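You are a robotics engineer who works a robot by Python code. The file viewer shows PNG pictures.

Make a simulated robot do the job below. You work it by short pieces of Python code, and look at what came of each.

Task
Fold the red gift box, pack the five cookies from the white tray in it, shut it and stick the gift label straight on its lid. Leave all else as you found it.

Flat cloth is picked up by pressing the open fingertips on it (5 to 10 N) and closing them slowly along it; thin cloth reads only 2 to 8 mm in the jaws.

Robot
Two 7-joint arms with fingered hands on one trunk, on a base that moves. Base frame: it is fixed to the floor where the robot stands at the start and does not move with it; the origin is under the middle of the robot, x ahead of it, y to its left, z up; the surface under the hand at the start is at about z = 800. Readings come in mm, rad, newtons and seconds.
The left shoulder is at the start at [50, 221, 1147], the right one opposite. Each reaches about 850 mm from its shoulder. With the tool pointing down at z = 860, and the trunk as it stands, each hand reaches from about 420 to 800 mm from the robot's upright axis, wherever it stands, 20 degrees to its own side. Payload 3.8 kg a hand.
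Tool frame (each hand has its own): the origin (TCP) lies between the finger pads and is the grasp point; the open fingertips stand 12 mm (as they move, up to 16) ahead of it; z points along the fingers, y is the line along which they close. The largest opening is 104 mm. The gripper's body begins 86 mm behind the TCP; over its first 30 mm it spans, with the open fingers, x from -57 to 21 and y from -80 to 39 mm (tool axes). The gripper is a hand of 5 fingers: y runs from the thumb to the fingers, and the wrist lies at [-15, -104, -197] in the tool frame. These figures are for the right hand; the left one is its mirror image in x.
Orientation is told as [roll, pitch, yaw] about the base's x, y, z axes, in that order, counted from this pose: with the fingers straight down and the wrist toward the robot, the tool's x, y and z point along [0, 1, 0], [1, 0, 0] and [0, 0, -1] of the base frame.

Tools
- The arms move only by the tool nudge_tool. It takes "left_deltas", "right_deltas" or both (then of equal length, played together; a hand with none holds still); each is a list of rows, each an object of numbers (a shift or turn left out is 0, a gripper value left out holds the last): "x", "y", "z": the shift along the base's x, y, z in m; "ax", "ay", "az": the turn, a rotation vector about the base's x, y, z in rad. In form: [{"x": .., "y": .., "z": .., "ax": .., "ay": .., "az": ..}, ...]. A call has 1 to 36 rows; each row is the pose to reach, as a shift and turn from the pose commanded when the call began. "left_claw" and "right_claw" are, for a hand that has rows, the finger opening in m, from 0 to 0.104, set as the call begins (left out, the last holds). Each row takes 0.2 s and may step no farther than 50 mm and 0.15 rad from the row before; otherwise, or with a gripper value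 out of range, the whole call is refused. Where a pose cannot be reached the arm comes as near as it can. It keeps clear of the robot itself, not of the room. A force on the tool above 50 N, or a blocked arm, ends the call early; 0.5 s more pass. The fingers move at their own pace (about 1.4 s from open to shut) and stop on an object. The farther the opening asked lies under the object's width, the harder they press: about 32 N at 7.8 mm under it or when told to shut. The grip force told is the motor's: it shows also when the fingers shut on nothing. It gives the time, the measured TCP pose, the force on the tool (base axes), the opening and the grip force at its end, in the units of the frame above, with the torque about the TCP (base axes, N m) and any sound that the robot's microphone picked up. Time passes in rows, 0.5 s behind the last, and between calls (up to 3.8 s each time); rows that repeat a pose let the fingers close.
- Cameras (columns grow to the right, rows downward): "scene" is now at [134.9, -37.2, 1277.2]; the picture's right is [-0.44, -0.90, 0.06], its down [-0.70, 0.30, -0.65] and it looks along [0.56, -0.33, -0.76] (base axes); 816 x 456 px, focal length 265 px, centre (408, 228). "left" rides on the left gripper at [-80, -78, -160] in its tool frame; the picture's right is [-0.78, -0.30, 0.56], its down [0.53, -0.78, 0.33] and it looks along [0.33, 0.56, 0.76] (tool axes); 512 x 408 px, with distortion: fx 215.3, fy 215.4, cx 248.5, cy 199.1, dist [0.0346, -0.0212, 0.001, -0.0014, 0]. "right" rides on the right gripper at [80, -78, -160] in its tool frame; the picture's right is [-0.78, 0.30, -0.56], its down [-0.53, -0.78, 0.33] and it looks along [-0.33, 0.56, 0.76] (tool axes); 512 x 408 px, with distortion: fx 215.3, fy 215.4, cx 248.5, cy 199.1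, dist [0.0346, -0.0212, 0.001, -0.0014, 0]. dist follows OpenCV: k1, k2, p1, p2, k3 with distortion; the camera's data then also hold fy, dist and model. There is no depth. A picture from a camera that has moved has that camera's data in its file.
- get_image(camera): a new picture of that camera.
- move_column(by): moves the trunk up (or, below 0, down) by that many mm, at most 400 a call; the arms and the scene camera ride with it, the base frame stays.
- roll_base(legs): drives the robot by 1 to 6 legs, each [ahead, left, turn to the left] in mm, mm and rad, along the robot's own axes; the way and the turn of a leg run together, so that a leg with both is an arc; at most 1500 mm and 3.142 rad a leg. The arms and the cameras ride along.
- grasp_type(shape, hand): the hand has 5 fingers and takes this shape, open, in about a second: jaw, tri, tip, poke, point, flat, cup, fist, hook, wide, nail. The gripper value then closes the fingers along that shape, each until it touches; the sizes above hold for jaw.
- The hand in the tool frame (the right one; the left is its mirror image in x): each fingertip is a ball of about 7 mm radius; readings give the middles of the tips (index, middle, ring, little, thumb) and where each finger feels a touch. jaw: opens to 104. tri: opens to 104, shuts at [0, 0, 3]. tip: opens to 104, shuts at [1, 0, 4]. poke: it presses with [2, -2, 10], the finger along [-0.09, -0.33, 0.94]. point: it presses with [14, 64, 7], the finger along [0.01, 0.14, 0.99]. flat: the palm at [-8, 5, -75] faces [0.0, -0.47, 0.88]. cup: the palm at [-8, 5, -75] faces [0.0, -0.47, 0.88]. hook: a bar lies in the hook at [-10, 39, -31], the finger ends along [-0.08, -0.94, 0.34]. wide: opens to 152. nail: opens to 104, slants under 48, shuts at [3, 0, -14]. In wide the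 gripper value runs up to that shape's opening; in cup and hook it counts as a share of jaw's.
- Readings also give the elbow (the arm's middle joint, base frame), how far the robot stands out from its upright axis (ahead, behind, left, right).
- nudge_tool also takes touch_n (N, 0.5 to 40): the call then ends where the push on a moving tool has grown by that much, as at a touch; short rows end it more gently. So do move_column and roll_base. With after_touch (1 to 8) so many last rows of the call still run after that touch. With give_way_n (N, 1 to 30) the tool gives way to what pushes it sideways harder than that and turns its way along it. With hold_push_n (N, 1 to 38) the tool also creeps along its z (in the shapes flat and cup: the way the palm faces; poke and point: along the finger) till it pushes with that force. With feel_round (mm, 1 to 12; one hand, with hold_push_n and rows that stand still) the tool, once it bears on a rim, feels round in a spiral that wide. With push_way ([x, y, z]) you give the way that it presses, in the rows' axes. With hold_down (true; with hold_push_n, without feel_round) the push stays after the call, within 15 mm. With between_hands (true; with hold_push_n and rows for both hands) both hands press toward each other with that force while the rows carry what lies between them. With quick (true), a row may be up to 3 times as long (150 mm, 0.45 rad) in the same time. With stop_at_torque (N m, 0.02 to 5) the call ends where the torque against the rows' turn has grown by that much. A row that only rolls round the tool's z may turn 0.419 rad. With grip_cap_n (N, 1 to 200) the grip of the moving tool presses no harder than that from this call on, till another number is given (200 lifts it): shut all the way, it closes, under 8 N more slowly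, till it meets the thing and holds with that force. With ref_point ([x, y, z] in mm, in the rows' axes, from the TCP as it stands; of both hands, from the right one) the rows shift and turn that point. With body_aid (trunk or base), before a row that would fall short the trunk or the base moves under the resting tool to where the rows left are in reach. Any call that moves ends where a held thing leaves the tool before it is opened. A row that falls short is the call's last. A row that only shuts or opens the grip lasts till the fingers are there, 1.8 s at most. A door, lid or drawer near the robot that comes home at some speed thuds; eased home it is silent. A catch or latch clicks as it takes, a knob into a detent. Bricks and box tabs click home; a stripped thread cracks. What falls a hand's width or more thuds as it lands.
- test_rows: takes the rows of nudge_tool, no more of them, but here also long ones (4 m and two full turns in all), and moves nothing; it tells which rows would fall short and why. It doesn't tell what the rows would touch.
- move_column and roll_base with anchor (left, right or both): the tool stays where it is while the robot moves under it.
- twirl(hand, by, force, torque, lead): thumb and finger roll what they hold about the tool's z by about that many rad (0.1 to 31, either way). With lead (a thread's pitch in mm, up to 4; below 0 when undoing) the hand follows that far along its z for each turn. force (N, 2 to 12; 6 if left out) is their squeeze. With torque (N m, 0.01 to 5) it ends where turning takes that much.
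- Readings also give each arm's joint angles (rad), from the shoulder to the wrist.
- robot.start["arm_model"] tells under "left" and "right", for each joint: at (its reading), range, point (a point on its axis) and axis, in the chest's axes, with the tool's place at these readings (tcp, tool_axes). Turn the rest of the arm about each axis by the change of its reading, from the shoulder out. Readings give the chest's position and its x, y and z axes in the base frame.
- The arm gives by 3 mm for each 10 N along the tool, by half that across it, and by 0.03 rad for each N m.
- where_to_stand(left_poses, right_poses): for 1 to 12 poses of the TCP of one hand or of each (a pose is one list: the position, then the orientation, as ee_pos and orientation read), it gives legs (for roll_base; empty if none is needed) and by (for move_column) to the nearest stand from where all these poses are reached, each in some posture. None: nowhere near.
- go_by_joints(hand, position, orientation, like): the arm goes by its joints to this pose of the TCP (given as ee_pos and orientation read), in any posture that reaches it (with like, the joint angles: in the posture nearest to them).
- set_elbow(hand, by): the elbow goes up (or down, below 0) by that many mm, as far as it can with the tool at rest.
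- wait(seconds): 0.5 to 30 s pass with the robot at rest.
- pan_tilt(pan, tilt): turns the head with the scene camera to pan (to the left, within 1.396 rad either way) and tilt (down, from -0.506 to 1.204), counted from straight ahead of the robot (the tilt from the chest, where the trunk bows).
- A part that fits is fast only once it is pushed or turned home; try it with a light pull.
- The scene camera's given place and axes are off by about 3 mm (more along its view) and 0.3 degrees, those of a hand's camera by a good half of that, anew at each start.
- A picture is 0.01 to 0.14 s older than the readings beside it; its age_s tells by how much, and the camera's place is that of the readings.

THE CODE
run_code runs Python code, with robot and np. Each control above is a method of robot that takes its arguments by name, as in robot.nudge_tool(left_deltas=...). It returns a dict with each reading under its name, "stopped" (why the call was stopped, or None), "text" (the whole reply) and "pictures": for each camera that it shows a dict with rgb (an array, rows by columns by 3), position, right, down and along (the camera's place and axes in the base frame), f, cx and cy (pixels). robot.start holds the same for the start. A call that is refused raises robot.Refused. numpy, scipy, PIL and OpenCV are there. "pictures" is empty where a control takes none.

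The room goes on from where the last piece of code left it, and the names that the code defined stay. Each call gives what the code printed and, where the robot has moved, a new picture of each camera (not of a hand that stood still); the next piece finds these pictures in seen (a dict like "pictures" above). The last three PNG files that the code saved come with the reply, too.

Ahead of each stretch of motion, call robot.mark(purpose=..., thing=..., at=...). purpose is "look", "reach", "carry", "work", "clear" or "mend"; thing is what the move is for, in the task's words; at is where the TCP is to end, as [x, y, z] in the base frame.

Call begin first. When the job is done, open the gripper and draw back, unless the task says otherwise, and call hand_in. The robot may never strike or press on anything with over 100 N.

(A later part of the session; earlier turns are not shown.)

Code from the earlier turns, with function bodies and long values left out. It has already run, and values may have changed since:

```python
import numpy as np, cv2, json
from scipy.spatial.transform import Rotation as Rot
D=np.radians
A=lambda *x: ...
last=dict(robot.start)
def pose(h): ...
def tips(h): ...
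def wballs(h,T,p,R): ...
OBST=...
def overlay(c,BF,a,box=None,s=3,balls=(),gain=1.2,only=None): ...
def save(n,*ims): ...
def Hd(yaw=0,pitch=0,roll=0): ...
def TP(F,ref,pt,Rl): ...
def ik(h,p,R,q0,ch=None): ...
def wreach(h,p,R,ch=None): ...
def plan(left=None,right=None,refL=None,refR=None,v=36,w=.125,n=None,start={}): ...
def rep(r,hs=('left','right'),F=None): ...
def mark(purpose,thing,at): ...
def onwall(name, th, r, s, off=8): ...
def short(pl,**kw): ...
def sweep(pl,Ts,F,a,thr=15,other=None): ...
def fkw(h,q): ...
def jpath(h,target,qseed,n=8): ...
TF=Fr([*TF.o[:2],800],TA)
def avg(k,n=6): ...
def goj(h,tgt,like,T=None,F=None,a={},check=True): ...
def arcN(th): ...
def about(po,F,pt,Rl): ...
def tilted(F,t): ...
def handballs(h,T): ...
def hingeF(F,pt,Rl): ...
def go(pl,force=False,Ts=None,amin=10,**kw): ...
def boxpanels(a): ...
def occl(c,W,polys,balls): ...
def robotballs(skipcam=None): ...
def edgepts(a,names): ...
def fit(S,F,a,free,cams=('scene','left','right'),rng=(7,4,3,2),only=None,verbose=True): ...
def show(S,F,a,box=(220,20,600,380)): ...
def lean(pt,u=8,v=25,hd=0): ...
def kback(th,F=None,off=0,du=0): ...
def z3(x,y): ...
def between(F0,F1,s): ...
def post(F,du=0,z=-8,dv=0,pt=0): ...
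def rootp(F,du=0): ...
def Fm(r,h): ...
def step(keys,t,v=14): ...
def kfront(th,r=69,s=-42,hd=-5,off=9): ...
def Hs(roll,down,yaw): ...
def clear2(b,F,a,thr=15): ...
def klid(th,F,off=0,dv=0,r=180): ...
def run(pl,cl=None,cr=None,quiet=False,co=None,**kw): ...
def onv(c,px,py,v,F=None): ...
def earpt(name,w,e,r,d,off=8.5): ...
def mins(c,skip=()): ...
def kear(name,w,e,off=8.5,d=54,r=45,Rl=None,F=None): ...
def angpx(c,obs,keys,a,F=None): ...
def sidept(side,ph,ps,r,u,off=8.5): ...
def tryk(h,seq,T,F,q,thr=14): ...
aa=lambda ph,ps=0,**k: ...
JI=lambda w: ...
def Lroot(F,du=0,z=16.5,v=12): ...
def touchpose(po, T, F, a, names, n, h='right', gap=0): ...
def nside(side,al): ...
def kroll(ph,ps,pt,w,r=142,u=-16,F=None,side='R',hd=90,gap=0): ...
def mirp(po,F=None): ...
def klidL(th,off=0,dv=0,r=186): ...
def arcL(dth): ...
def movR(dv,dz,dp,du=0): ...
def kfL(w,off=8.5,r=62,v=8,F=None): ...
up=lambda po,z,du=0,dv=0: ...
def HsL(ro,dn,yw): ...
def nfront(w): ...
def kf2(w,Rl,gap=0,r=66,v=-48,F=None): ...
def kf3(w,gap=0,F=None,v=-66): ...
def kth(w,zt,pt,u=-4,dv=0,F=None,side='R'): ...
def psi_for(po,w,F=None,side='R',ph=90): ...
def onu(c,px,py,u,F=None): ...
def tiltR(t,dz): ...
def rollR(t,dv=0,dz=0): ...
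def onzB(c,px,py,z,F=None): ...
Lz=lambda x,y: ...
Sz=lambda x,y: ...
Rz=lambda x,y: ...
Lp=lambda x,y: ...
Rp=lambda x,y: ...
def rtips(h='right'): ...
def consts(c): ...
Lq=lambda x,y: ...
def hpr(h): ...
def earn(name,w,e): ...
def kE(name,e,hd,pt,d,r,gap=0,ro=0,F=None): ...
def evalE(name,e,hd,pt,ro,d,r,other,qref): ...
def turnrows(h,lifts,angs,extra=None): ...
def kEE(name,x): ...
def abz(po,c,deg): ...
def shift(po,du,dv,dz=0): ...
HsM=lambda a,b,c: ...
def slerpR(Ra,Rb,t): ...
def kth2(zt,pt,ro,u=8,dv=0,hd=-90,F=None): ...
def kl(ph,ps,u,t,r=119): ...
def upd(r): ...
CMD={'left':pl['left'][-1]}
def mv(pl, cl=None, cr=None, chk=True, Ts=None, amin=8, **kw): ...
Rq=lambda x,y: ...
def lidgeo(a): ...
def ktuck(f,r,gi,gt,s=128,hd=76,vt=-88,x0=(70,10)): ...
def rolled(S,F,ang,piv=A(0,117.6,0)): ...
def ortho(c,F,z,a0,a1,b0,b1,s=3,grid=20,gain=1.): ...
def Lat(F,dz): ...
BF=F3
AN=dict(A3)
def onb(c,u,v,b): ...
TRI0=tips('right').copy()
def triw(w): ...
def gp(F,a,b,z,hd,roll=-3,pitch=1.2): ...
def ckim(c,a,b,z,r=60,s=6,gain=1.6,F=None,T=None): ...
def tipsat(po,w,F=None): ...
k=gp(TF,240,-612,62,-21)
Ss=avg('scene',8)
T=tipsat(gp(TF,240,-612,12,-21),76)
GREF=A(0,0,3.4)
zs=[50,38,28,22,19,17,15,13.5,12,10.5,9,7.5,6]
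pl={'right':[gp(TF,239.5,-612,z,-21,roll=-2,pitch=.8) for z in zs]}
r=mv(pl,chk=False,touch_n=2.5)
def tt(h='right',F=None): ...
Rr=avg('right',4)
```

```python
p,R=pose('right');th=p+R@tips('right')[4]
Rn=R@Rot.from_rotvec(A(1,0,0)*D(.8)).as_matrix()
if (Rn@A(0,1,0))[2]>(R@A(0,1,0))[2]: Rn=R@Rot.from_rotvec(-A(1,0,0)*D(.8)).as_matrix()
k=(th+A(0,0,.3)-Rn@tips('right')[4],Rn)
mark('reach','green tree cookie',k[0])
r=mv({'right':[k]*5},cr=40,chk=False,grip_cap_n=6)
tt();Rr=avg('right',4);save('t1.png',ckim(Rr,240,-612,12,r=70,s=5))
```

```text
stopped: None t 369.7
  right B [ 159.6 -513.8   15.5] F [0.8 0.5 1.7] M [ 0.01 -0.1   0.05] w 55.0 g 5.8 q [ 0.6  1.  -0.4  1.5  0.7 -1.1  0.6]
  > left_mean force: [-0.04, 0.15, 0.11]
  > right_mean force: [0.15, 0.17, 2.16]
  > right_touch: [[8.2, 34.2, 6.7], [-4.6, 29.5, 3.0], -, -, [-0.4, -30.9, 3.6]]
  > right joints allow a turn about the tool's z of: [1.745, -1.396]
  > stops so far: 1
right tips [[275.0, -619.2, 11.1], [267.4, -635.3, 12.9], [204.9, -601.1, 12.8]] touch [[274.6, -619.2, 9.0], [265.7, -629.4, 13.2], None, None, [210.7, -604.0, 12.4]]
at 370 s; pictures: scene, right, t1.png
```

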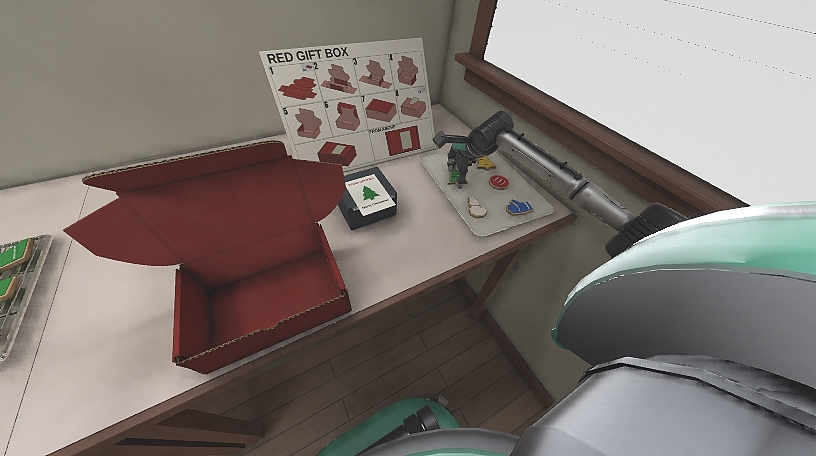

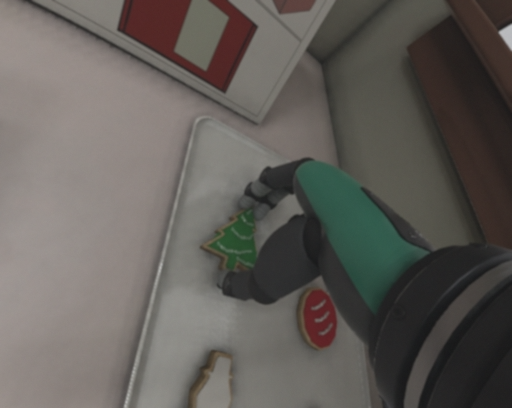

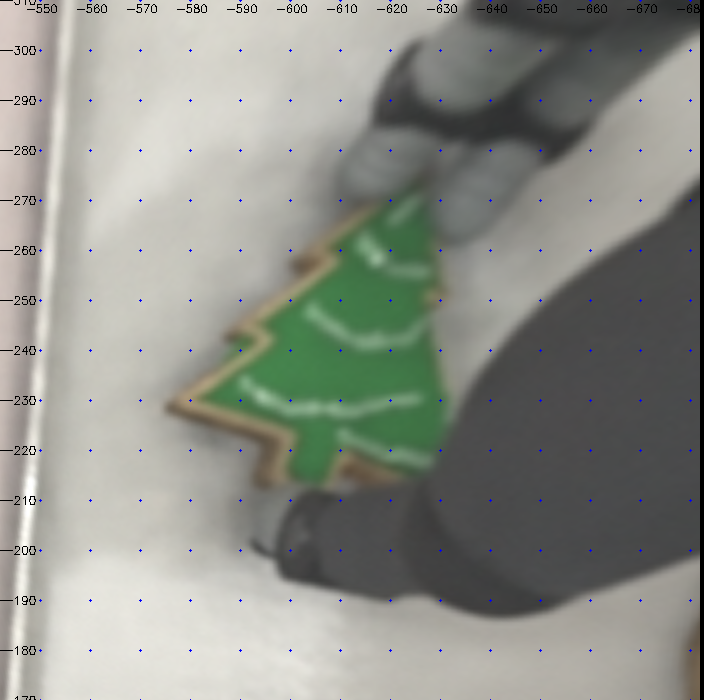

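```python
S={k:avg(k,3) for k in('scene','left')}
BF,AN=fit(S,BF,AN,['pose','back','lid','tuck','front','dustL','dustR'],('scene','left'),(5,3,2))
def relpr():
    y,p_,ro=hpr('right');return p_,ro
def carry(u,v,zend,hd=0,lift=((0,0,10),(-5,8,40)),zt=122,pr=None,v_=40):
    pt,ro=pr or relpr();p,R=CMD['right'];h0=hpr('right')[0]
    ks=[(p+TF.R@A(*d),R) for d in lift]
    c=BF.l(ks[-1][0])
    ks+=[gp(BF,c[0]*.55+u*.45-10,c[1]+110,zt-12,h0*.7+hd*.3,ro,pt+3),gp(BF,u-8,-190,zt,h0*.2+hd*.8,ro,pt+6),gp(BF,u-3,v-18,zt-6,hd,ro,pt+4),gp(BF,u,v,zt-50,hd,ro,pt),gp(BF,u,v,zend,hd,ro,pt)]
    return plan(right=ks,start=CMD,v=v_)
pl=carry(-2,-44,26)
print(short(pl));Tc=tips('right')
for i,po in enumerate(pl['right']): print(i,BF.l(po[0]).round(),clear2(wballs('right',Tc,*po),BF,AN,22))
```

```text
fit: table [ 85.  -95.8   0.5] yaw -1.02 {'back': '86.9±0.4', 'lid': '-1.6±0.6', 'tuck': '46.0±1.2', 'front': '85.3±0.2', 'dustL': '-0.5±0.7', 'dustR': '3.2±1.3'} {'scene': 402, 'left': 96} med 0.23
N=17 every row is in reach
0 [ 163. -515.   32.] {'table:i2': 20}
1 [ 154. -502.   64.] {}
2 [ 133. -477.   85.] {}
3 [ 107. -445.  102.] {}
4 [  82. -409.  112.] {}
5 [  65. -375.  116.] {}
6 [  48. -338.  119.] {}
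7 [  32. -300.  122.] {}
8 [  16. -262.  124.] {}
9 [   2. -224.  125.] {}
10 [ -11. -186.  125.] {}
11 [ -15. -143.  125.] {}
12 [-11. -97. 123.] {}
13 [ -6. -64. 120.] {}
14 [ -2. -45.  87.] {}
15 [ -2. -44.  47.] {'ridgeR:l1': 20, 'ridgeR:l2': 21, 'inR:l1': 20, 'inR:l2': 21}
16 [ -2. -44.  29.] {'base:i2': 15, 'base:m2': 17, 'base:t2': 16, 'back:m1': 21, 'back:m2': 22, 'ridgeR:l1': 17, 'ridgeR:l2': 20, 'inR:l1': 17, 'inR:l2': 19, 'table:i2': 18}
at 370 s; pictures: scene
```

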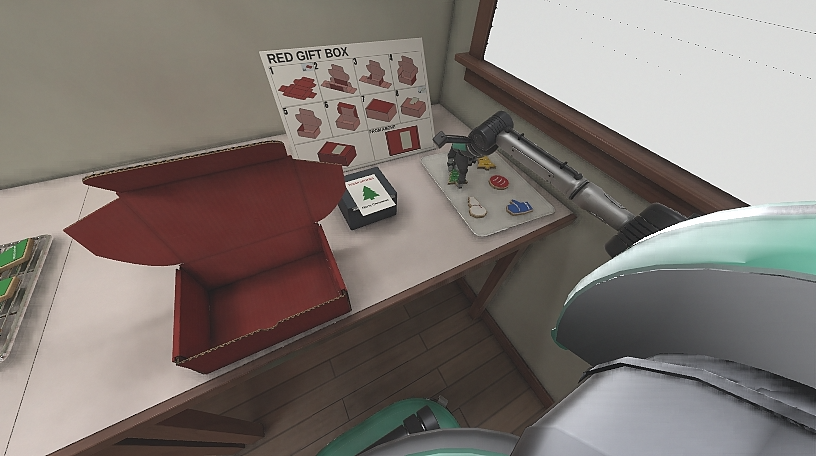

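```python
PR=relpr()
pl=carry(-2,-46,22,v_=34)
pl['right']=[(CMD['right'][0]+A(0,0,5),CMD['right'][1])]+pl['right']
mark('carry','green tree cookie',gp(BF,-2,-46,12,0,PR[1],PR[0])[0])
r=mv(pl)
tt(F=BF)
Rr=avg('right',3);save('t1.png',overlay(Rr,BF,None,(0,0,512,408),2,gain=1.6))
```

```text
stopped: None t 374.3
  right B [ -6.4 -45.2  25.7] F [-0.4 -0.3 -0.7] M [ 0.02 -0.03  0.  ] w 53.5 g 5.7 q [ 0.7  0.4 -1.1  2.1  0.1 -1.8  1.2]
  > right_touch: [[5.9, 31.9, 4.3], [-4.9, 29.9, 3.5], -, -, [-1.1, -31.0, 3.4]]
  > right joints allow a turn about the tool's z of: [0.349, -4.363]
  > stops so far: 1
  off right [-4.4  0.7  0.3] 0.5
right tips [[27.9, -36.2, 21.7], [25.5, -55.1, 22.2], [-42.4, -46.4, 23.0]] touch [[25.6, -39.4, 21.5], [23.6, -50.1, 22.6], None, None, [-37.3, -46.6, 22.1]]
at 374 s; pictures: scene, right, t1.png
```

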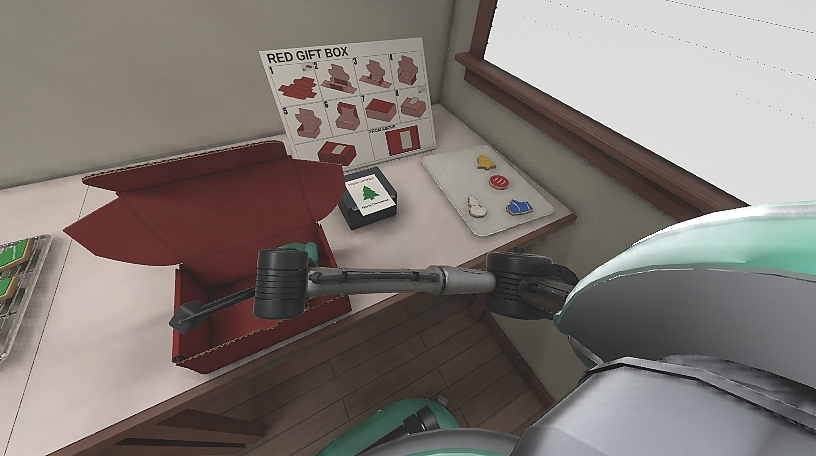

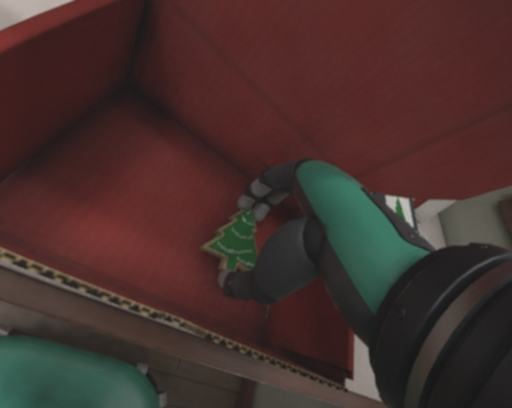

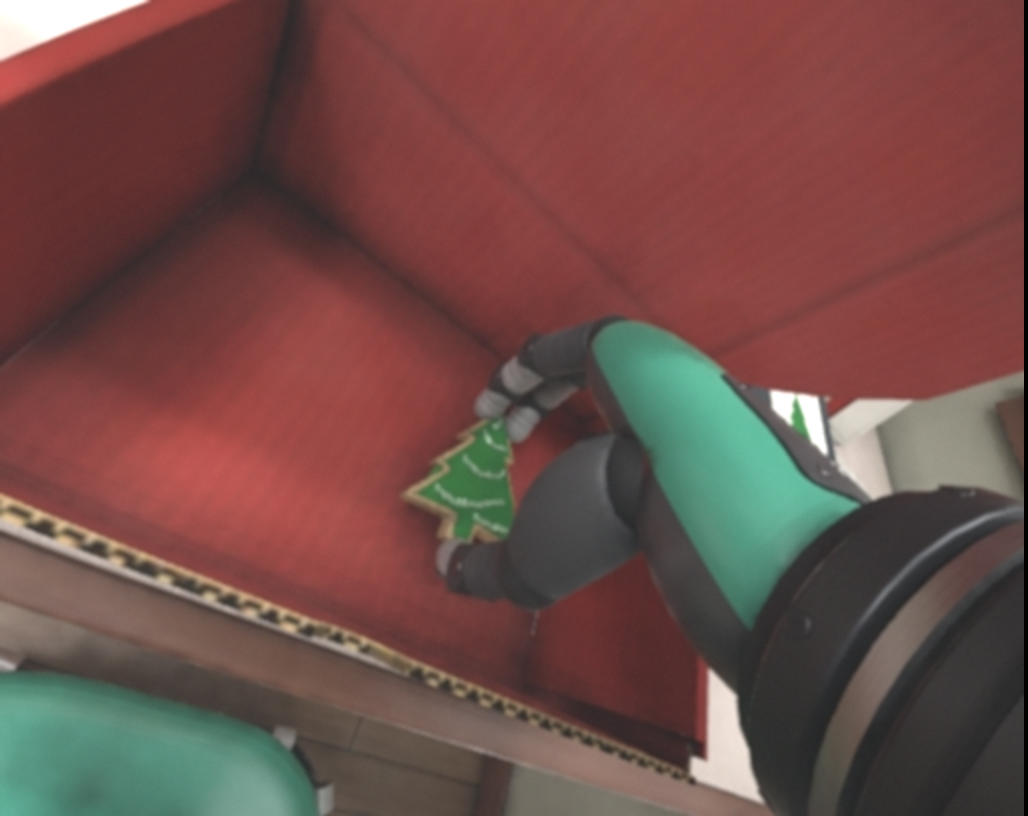

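```python
def setdown(u,v,zs,hd=0,tn=2):
    return mv({'right':[gp(BF,u,v,z,hd,PR[1],PR[0]) for z in zs]},chk=False,touch_n=tn)
r=setdown(-4.5,-46,[18.5,16,14.5,13,11.5,10,8.5,7]);tt(F=BF)
def leave(tgt,cr,zt=118,mid=None,v_=42):
    p,R=CMD['right'];c=BF.l(p+R@GREF);h0=hpr('right')[0];t=BF.l(tgt[0])
    ks=[(p+A(0,0,30),R),gp(BF,c[0],c[1],zt-40,h0,-2,1),gp(BF,c[0]-3,c[1]-18,zt-4,h0,-2,5),gp(BF,c[0]-6,-190,zt,h0-3,-2,6)]
    q=BF.w(A(t[0]*.6+c[0]*.4-8,t[1]+110,zt-8));ks+=[(q,slerpR(ks[-1][1],tgt[1],.7)),tgt]
    pl=plan(right=ks,start=CMD,v=v_);pl['right']=[CMD['right']]+pl['right'];return pl
tg=gp(TF,120,-588.5,55,-16,-2,0)
pl=leave(tg,70);print(sweep(pl,{'right':triw(70)},BF,AN,14))
```

```text
stopped: stopped in row 7 (right hand): the force on the tool changed by as much as was asked; the commanded pose now lies on the row's line, as far along as the tool got t 376.2
  right B [ -1.9 -45.7  15. ] F [-0.3  0.1  1.2] M [ 0.02  0.02 -0.04] w 54.9 g 6.2 q [ 0.7  0.4 -1.1  2.1  0.1 -1.7  1.2]
  > right_touch: [[6.0, 32.9, 4.9], [-6.0, 30.0, 3.7], -, -, [0.1, -30.8, 4.0]]
  > right joints allow a turn about the tool's z of: [0.698, -4.189]
  > stops so far: 1
  > stopped in row 7 (right hand): the force on the tool changed by as much as was asked; the commanded pose now lies on the row's line, as far along as the tool got
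  off right [2.6 0.1 4.6] 0.4
right tips [[32.5, -37.1, 10.8], [29.9, -56.0, 11.3], [-39.4, -45.5, 11.3]] touch [[31.1, -40.1, 10.0], [28.1, -52.0, 11.6], None, None, [-32.7, -45.6, 10.9]]
{'r:base': (2, 'm2', 0), 'r:ridgeR': (14, 'l1', 0), 'r:inR': (14, 'l1', 0), 'r:table': (5, 'm2', 0), 'hands': (183, 'cam', 'cam', 3)}
at 376 s; pictures: scene, right
```

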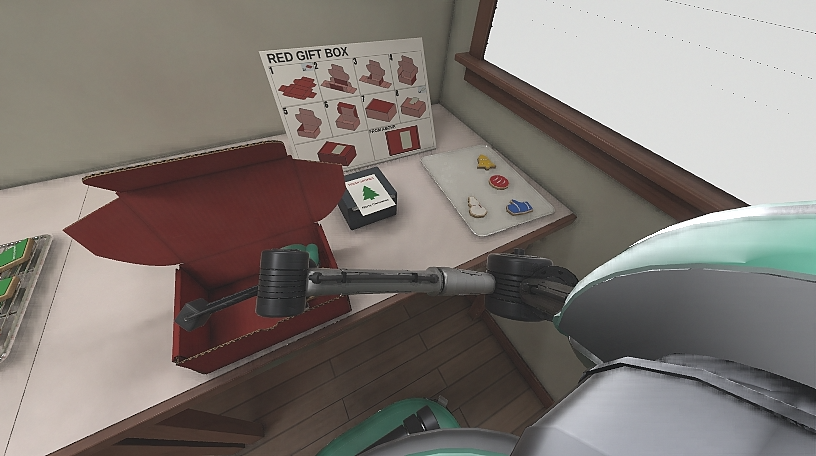

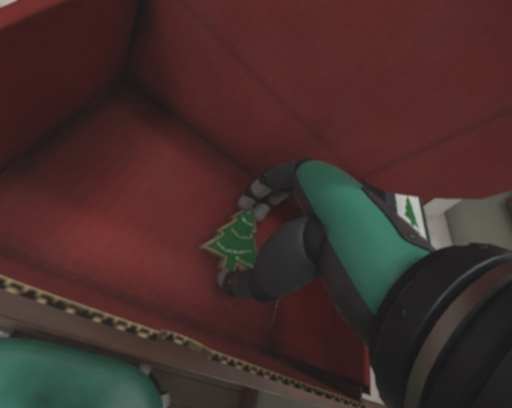

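```python
mark('reach','snowman cookie',gp(TF,120,-588.5,12,-16)[0])
r=mv(pl,cr=72,Ts={'right':triw(72)})
Rr=avg('right',6);Ss=avg('scene',4)
T=tipsat(gp(TF,120,-588.5,12,-16),82)
save('t1.png',ckim(Rr,120,-590,13,T=T,r=65,s=5),ortho(Ss,BF,12,-85,85,-125,125,s=3,gain=1.4))
```

```text
stopped: None t 380.9
  right B [  44.1 -492.1   57.1] F [-0.4  0.4 -0.5] M [ 0.02 -0.05 -0.01] w 73.8 g 0.0 q [-0.3  1.2  0.4  2.   0.8 -1.1  0.7]
  > right joints allow a turn about the tool's z of: [2.269, -1.047]
  > stops so far: 1
at 381 s; pictures: scene, right, t1.png
```

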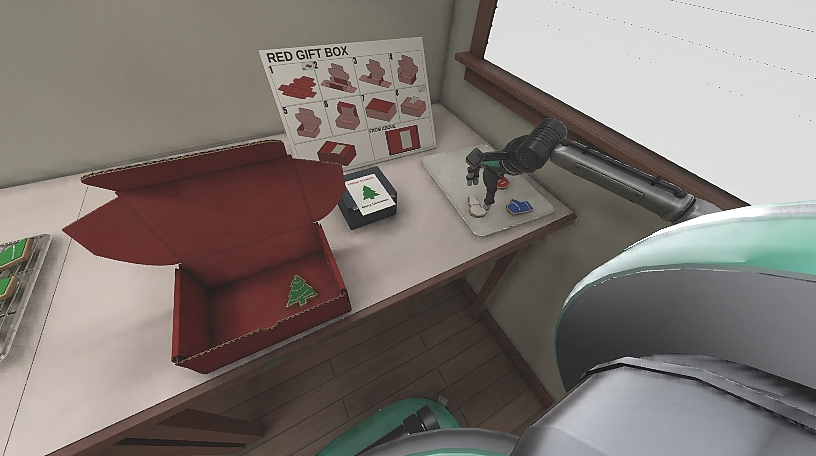

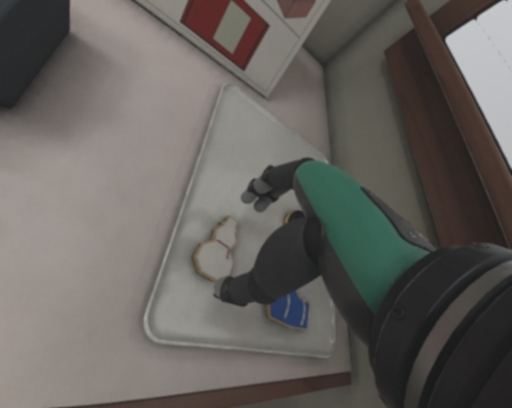

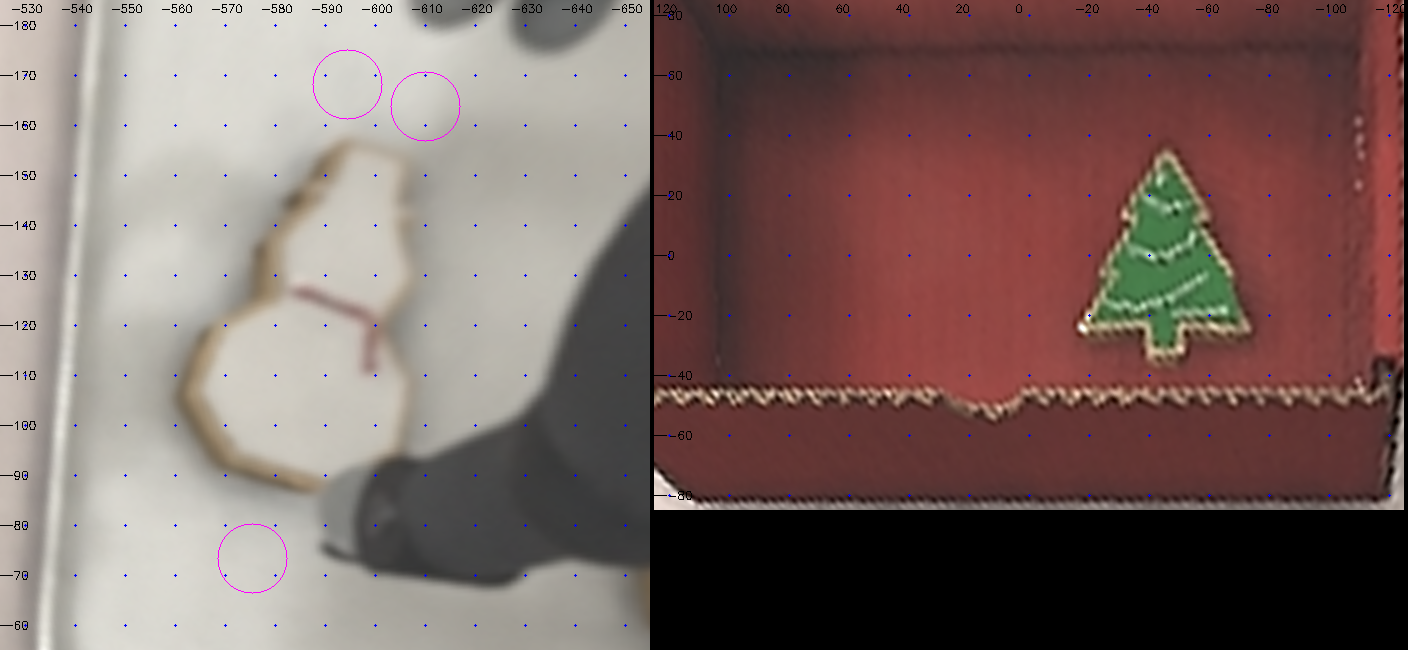

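```python
def pick(name,a,b,hd,w_app,w_close,z=12.9,roll=-2,pitch=0,cap=6):
    k=gp(TF,a,b,z,hd,roll,pitch);mark('reach',name,k[0])
    pl=plan(right=[gp(TF,a,b,z+16,hd,roll,pitch),k],start=CMD,v=12)
    r=mv(pl,cr=w_app,Ts={'right':triw(w_app)},amin=4);tt()
    if r.get('stopped') or np.linalg.norm(last['right_ft_force'])>4: print('CHECK');return
    r=mv({'right':[CMD['right']]},cr=w_close,chk=False,grip_cap_n=cap);tt()
    Rr=avg('right',3);save('t1.png',ckim(Rr,a,b,13,r=70,s=5))
pick('snowman cookie',122.5,-590,-17,81,50)
```

```text
stopped: None t 382.4
  right B [  48.3 -493.7   16.3] F [-0.9 -0.   0.8] M [ 0.01 -0.05 -0.01] w 82.6 g 0.0 q [-0.3  1.2  0.2  2.   0.7 -1.   0.8]
  > right_touch: [-, [-4.4, 48.2, 11.9], -, -, -]
  > right joints allow a turn about the tool's z of: [1.396, -3.316]
  > stops so far: 1
  off right [ 2.  -0.4  0.5] 0.5
right tips [[171.7, -596.4, 12.6], [167.0, -613.3, 13.1], [77.8, -575.5, 14.6]] touch [None, [169.2, -609.0, 4.9], None, None, None]
stopped: None t 383.7
  right B [  48.6 -493.8   16.4] F [ 0.9 -0.   0.7] M [-0.03 -0.07  0.01] w 65.7 g 5.7 q [-0.3  1.2  0.2  2.   0.7 -1.   0.8]
  > left_mean force: [0.05, 0.07, -0.04]
  > right_mean force: [0.12, -0.22, 1.28]
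  > right_touch: [[8.5, 38.2, 7.4], [-8.8, 33.9, 4.8], -, -, [0.2, -36.1, 4.3]]
  > right joints allow a turn about the tool's z of: [1.396, -3.316]
  > stops so far: 1
  off right [ 2.3 -0.5  0.6] 0.4
right tips [[164.0, -593.4, 12.7], [159.9, -610.1, 13.5], [86.1, -578.6, 14.8]] touch [[163.8, -593.6, 9.1], [154.7, -608.9, 12.4], None, None, [90.3, -580.0, 12.7]]
at 384 s; pictures: scene, right, t1.png
```

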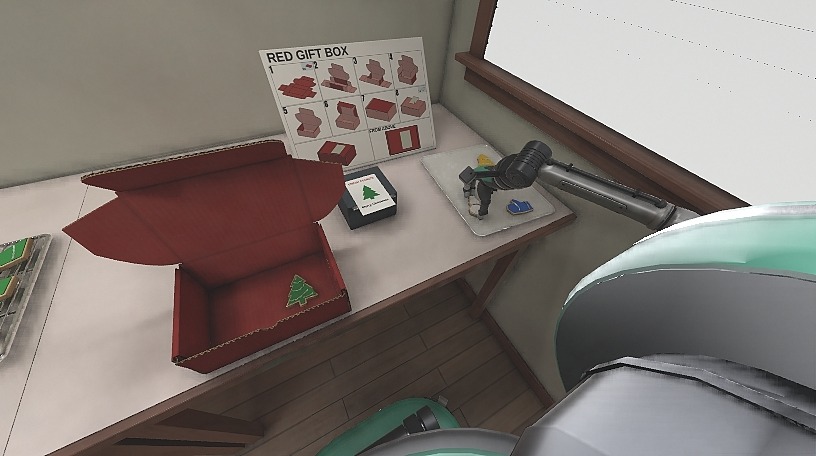

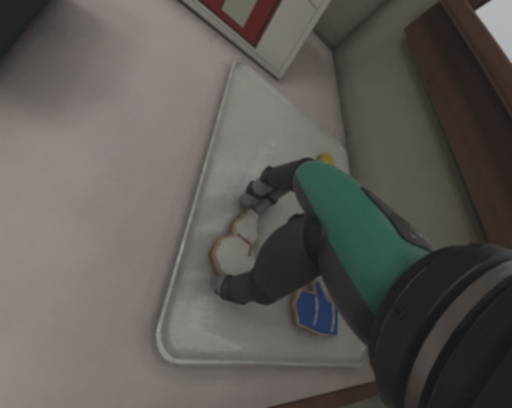

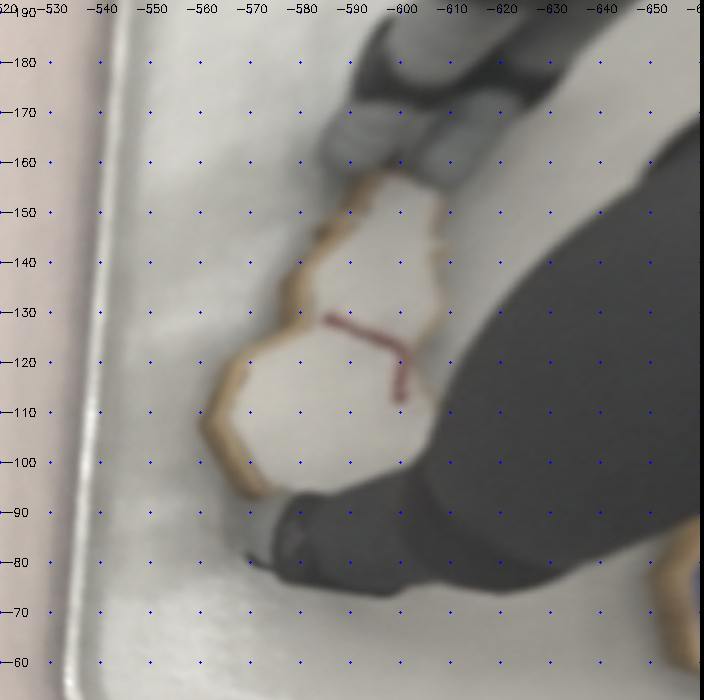

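```python
def place(name,u,v,z,hd=0,**kw):
    global PR
    PR=relpr();pl=carry(u,v,z+9,hd=hd,v_=34,**kw)
    pl['right']=[(CMD['right'][0]+A(0,0,5),CMD['right'][1])]+pl['right']+[gp(BF,u,v,z+d,hd,PR[1],PR[0]) for d in(5,2,0)]
    print(sweep(pl,{'right':tips('right')},BF,AN,12))
    mark('carry',name,pl['right'][-1][0]);r=mv(pl);tt(F=BF);return r
r=place('snowman cookie',-1,12,12)
```

```text
{'r:table': (5, 'i2', 23), 'hands': (128, 'cam', 'cam', 17), 'r:base': (2, 'i2', 23)}
Traceback (most recent call last):
  File "code230", line 7, in <module>
    r=place('snowman cookie',-1,12,12)
  File "code230", line 6, in place
    mark('carry',name,pl['right'][-1][0]);r=mv(pl);tt(F=BF);return r
                                            ~~^^^^
  File "code192", line 6, in mv
    if 'every row' not in s: raise Exception('not run: '+s)
                             ^^^^^^^^^^^^^^^^^^^^^^^^^^^^^^
Exception: not run: N=24 right hand would fall short: row 10, 11, 15, 16, 17, 18, 19, 20, 21, 22, 23, 24 (row 10: joint 4 at its end (1 is at the shoulder); short by 23.0 mm and 0.017 rad; another posture of the arm reaches the last pose; with body_aid the robot looks for a place from
at 384 s; pictures: scene
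```

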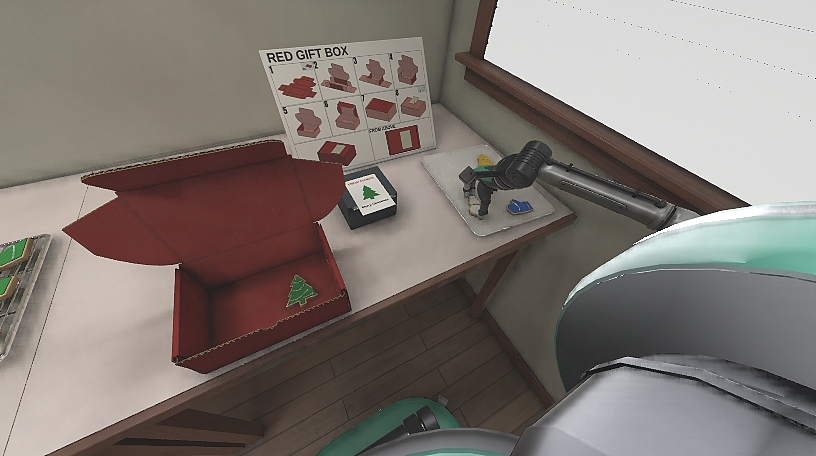

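```python
def carry(u,v,zend,hd=0,lift=((0,0,10),(0,8,40)),zt=120,v_=40,um=38,dp=0,hm=None):
    pt,ro=relpr();p,R=CMD['right'];h0=hpr('right')[0]
    ks=[(p+TF.R@A(*d),R) for d in lift]
    c=BF.l(ks[-1][0])
    ks+=[gp(BF,c[0]*.5+um*.5+4,c[1]*.55-250*.45,zt-6,h0*.7+hd*.3,ro,pt),gp(BF,um,-250,zt,h0*.3+hd*.7 if hm is None else hm,ro,pt+dp*.5),gp(BF,u*.6+um*.3,-130,zt,hd,ro,pt+dp),gp(BF,u,v-18,zt-6,hd,ro,pt+dp),gp(BF,u,v,zt-50,hd,ro,pt),gp(BF,u,v,zend,hd,ro,pt)]
    return plan(right=ks,start=CMD,v=v_)
for kw in [dict(),dict(dp=4),dict(hd=10),dict(hd=10,dp=4)]:
    pl=carry(-1,12,14,v_=34,**kw);print(kw,short(pl),sweep(pl,{'right':tips('right')},BF,AN,20),round(min(wreach('right',*p) for p in pl['right'])))
```

```text
{} N=20 every row is in reach {'hands': (125, 'cam', 'cam', 16), 'r:dustR': (2, 'i1', 10), 'r:lid': (19, 'm1', 13), 'r:base': (4, 'i2', 19), 'r:back': (17, 'm1', 19), 'r:table': (7, 'i2', 19)} 301
{'dp': 4} N=20 every row is in reach {'hands': (128, 'cam', 'cam', 16), 'r:dustR': (5, 'i1', 10), 'r:lid': (20, 'm1', 17), 'r:base': (4, 'i2', 19), 'r:back': (17, 'm1', 19), 'r:table': (7, 'i2', 19)} 292
{'hd': 10} N=20 every row is in reach {'hands': (143, 'cam', 'cam', 16), 'r:dustR': (0, 'm1', 10), 'r:lid': (16, 'm1', 12), 'r:base': (4, 'i2', 19), 'r:back': (16, 'm1', 19), 'r:table': (7, 'i2', 19)} 299
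{'hd': 10, 'dp': 4} N=20 every row is in reach {'hands': (148, 'cam', 'cam', 16), 'r:dustR': (1, 'm1', 10), 'r:lid': (19, 'm1', 12), 'r:base': (4, 'i2', 19), 'r:back': (16, 'm1', 19), 'r:table': (7, 'i2', 19)} 289
at 384 s; pictures: scene
```

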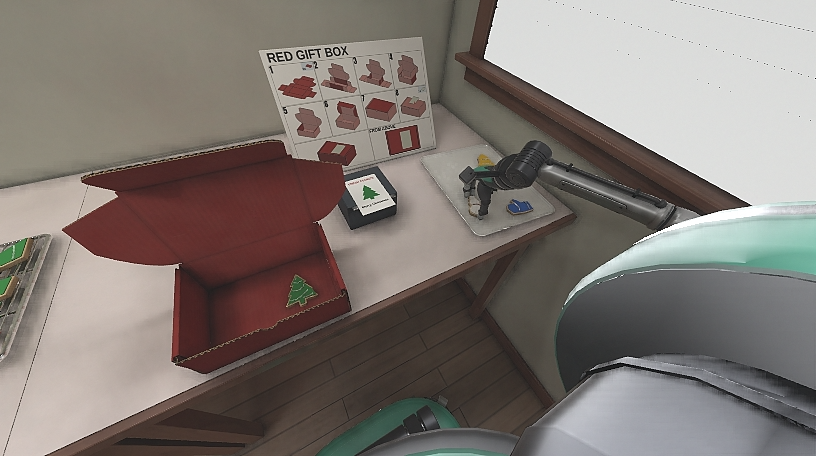

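```python
def carry(u,v,zend,hd=0,lift=((0,0,10),(0,8,40)),zt=118,v_=40,um=24,u2=6,dp=0,hm=None):
    pt,ro=relpr();p,R=CMD['right'];h0=hpr('right')[0]
    ks=[(p+TF.R@A(*d),R) for d in lift]
    c=BF.l(ks[-1][0])
    ks+=[gp(BF,c[0]*.5+um*.5+4,c[1]*.55-270*.45,zt-6,h0*.7+hd*.3,ro,pt),gp(BF,um,-275,zt,h0*.4+hd*.6 if hm is None else hm,ro,pt),gp(BF,u2,-200,zt,h0*.15+hd*.85,ro,pt),gp(BF,u,-110,zt,hd,ro,pt+dp),gp(BF,u,v-18,zt-4,hd,ro,pt+dp),gp(BF,u,v,zt-50,hd,ro,pt),gp(BF,u,v,zend,hd,ro,pt)]
    return plan(right=ks,start=CMD,v=v_)
for kw in [dict(),dict(dp=4),dict(u2=12,dp=4)]:
    pl=carry(-1,12,14,v_=34,**kw);print(kw,short(pl),sweep(pl,{'right':tips('right')},BF,AN,22),round(min(wreach('right',*p) for p in pl['right'])))
```

```text
{} N=20 every row is in reach {'r:table': (7, 'i2', 19), 'hands': (125, 'cam', 'cam', 16), 'r:dustR': (20, 'm1', 11), 'r:lid': (20, 'm1', 17), 'r:base': (4, 'i2', 19), 'r:back': (17, 'm1', 19)} 281
{'dp': 4} N=20 every row is in reach {'r:table': (7, 'i2', 19), 'hands': (129, 'cam', 'cam', 16), 'r:dustR': (21, 'm1', 11), 'r:lid': (20, 'm1', 17), 'r:base': (4, 'i2', 19), 'r:back': (17, 'm1', 19)} 281
{'u2': 12, 'dp': 4} N=20 every row is in reach {'r:table': (7, 'i2', 19), 'hands': (129, 'cam', 'cam', 16), 'r:dustR': (16, 'i1', 10), 'r:lid': (20, 'm1', 17), 'r:base': (4, 'i2', 19), 'r:back': (17, 'm1', 19)} 286
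at 384 s; pictures: scene
```

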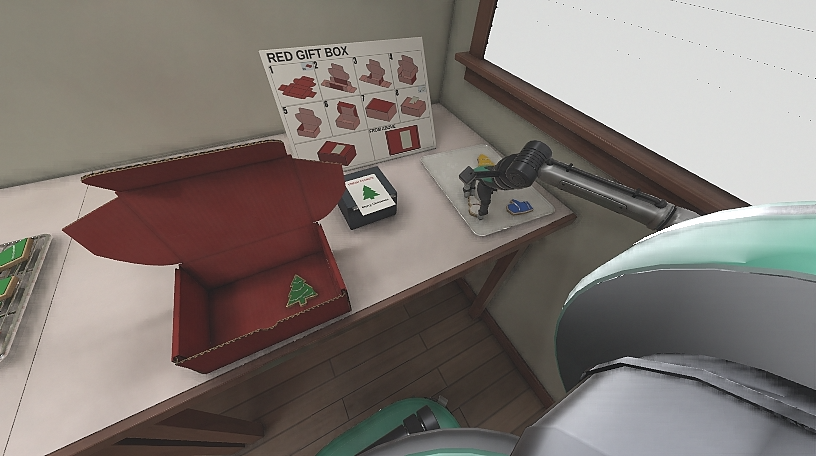

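```python
r=place('snowman cookie',-4,12,12,dp=3)
Rr=avg('right',3);save('t1.png',overlay(Rr,BF,None,(0,0,512,408),2,gain=1.6))
```

```text
{'r:table': (5, 'i2', 23), 'hands': (129, 'cam', 'cam', 17), 'r:base': (2, 'i2', 23)}
stopped: None t 389.3
  right B [-6.4 12.  15.7] F [ 0.3 -0.6  2.8] M [ 0.06 -0.01  0.06] w 64.7 g 6.2 q [ 0.8  0.2 -1.3  1.9  0.1 -1.8  1.3]
  > right_touch: [[7.8, 37.0, 8.3], [-9.7, 34.1, 4.2], -, -, [-0.4, -34.5, 4.4]]
  > right joints allow a turn about the tool's z of: [0.349, -4.189]
  > stops so far: 1
  off right [-2.4 -0.1  0.3] 0.2
right tips [[31.6, 19.8, 11.2], [32.8, 3.3, 12.4], [-48.0, 12.0, 12.4]] touch [[30.6, 19.4, 7.1], [27.7, 2.1, 11.8], None, None, [-40.9, 11.5, 11.4]]
at 389 s; pictures: scene, right, t1.png
```

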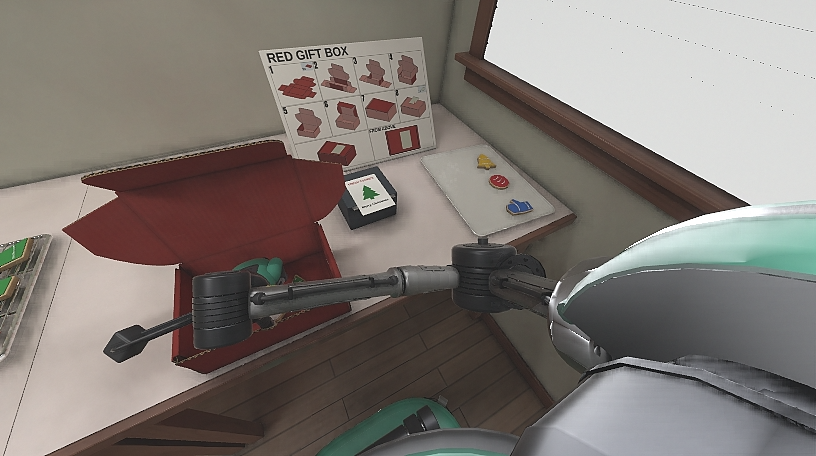

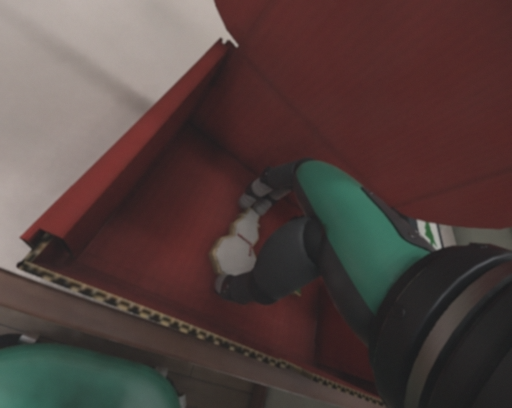

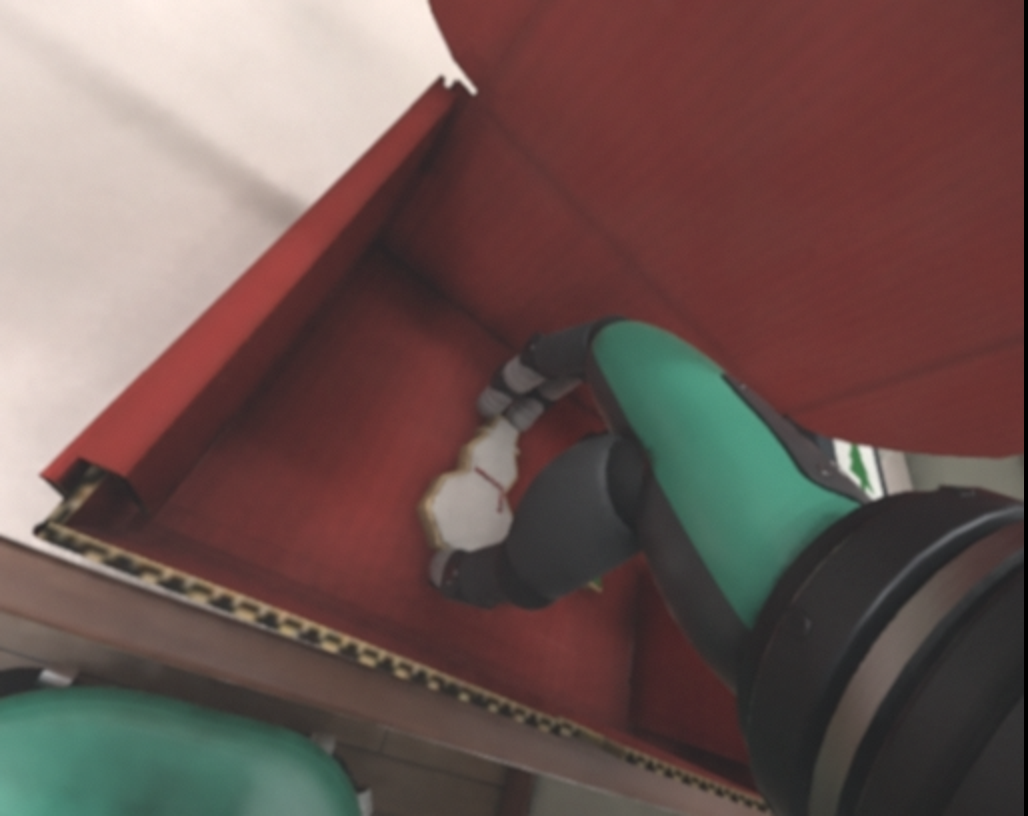

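```python
def leave(tgt,zt=116,pre=None,v_=42,um=24):
    p,R=CMD['right'];c=BF.l(p+R@GREF);h0=hpr('right')[0];t=BF.l((pre or tgt)[0])
    ks=[(p+A(0,0,30),R),gp(BF,c[0],c[1],zt-40,h0,-2,1),gp(BF,c[0],c[1]-18,zt-4,h0,-2,3),gp(BF,-2,-110,zt,h0,-2,3),gp(BF,4,-200,zt,h0-2,-2,0),gp(BF,um,-275,zt,h0-7,-2,0)]
    q=BF.w(A(t[0]*.5+um*.5,t[1]*.55-275*.45,zt));ks+=[(q,slerpR(ks[-1][1],tgt[1],.6))]+([pre] if pre else [])+[tgt]
    pl=plan(right=ks,start=CMD,v=v_);pl['right']=[CMD['right']]+pl['right'];return pl
for z in(13,40,55):
    for ro in(-2,-5): print(z,ro,clear2(wballs('right',triw(80),*gp(TF,264.5,-732,z,-22,ro,1)),BF,AN,45))
tg=gp(TF,262,-724,45,-22,-4,1)
pl=leave(tg,pre=gp(TF,245,-670,80,-22,-4,1));print(short(pl),sweep(pl,{'right':triw(80)},BF,AN,30))
q=np.array(last['right_joint angles'])
for i,po in enumerate(pl['right']):
    q,e1,e2,pts=ik('right',*po,q)
    if i>10: print(i,TF.l(po[0]).round(),TF.l(pts[3]).round(),TF.l(pts[5]).round())
```

```text
13 -2 {'table:t2': 6, 'rwall:palm': 32, 'sill:wrist': 25, 'apron:palm': 22}
13 -5 {'table:t2': 6, 'rwall:palm': 37, 'sill:wrist': 32, 'apron:palm': 23}
40 -2 {'table:t2': 33, 'rwall:palm': 32, 'sill:palm': 13, 'apron:palm': 6}
40 -5 {'table:t2': 33, 'rwall:palm': 37, 'sill:palm': 15, 'apron:palm': 11}
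55 -2 {'rwall:palm': 32, 'sill:palm': 1, 'apron:palm': 6}
55 -5 {'rwall:palm': 37, 'sill:palm': 3, 'apron:palm': 11}
N=21 every row is in reach {'r:base': (2, 'm2', 0), 'r:front': (19, 't2', 0), 'r:back': (18, 'm1', 0), 'r:lid': (22, 'm1', 1), 'r:table': (5, 'm2', 0), 'hands': (133, 'cam', 'cam', 3), 'r:frontR': (27, 't2', 6), 'r:backR': (30, 'i2', 6), 'r:dustR': (19, 'm1', 7), 'r:sideR': (23, 't2', 6), 'r:ridgeR': (23, 't2', 6), 'r:inR': (25, 't2', 6), 'r:label': (23, 'i2', 9), 'r:sill': (15, 'palm', 19), 'r:apron': (17, 'palm', 20)}
11 [ 122. -421.  120.] [-209. -647.  314.] [  18. -409.  317.]
12 [ 139. -460.  119.] [-220. -651.  322.] [  35. -442.  316.]
13 [ 156. -497.  118.] [-225. -652.  326.] [  53. -475.  315.]
14 [ 174. -534.  117.] [-225. -652.  326.] [  71. -508.  313.]
15 [ 193. -571.  113.] [-220. -650.  323.] [  91. -541.  309.]
16 [ 214. -607.  105.] [-208. -647.  315.] [ 112. -573.  301.]
17 [ 234. -642.   93.] [-194. -641.  306.] [ 133. -605.  290.]
18 [ 247. -677.   80.] [-182. -635.  298.] [ 147. -638.  276.]
19 [ 258. -710.   59.] [-167. -627.  289.] [ 157. -671.  255.]
20 [ 262. -724.   48.] [-159. -622.  284.] [ 161. -685.  244.]
at 389 s; pictures: scene
```

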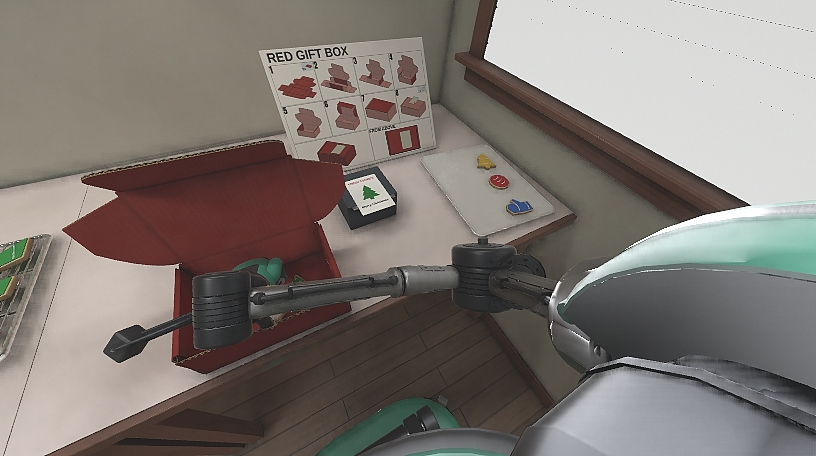

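```python
tg=gp(TF,260,-722,36,-22,-4,1)
pl=leave(tg,pre=gp(TF,240,-660,66,-22,-4,1));print(sweep(pl,{'right':triw(80)},BF,AN,30))
mark('reach','yellow bell cookie',gp(TF,264.5,-732,13,-22)[0])
r=mv(pl,cr=80,Ts={'right':triw(80)})
Rr=avg('right',6);Ss=avg('scene',4)
T=tipsat(gp(TF,264.5,-732,13,-22),80)
save('t1.png',ckim(Rr,264,-732,13,T=T,r=65,s=5),ortho(Ss,BF,12,-85,85,-125,125,s=3,gain=1.4))
```

```text
{'r:base': (2, 'm2', 0), 'r:front': (19, 't2', 0), 'r:back': (18, 'm1', 0), 'r:lid': (22, 'm1', 1), 'r:table': (5, 'm2', 0), 'hands': (133, 'cam', 'cam', 3), 'r:frontR': (27, 't2', 6), 'r:backR': (30, 'i2', 6), 'r:dustR': (19, 'm1', 7), 'r:sideR': (23, 't2', 6), 'r:ridgeR': (23, 't2', 6), 'r:inR': (24, 't2', 6), 'r:label': (23, 'i2', 9), 'r:sill': (23, 'palm', 20), 'r:apron': (20, 'palm', 20)}
stopped: None t 394.9
  right B [ 183.6 -621.    35.9] F [-0.1  0.1 -0.2] M [-0.04 -0.    0.02] w 81.4 g 0.2 q [ 0.8  1.  -0.6  1.1  0.9 -0.9  0.3]
  > right joints allow a turn about the tool's z of: [1.396, -0.698]
  > stops so far: 1
  off right [-2.5  1.7 -3. ] 0.5
at 395 s; pictures: scene, right, t1.png
```

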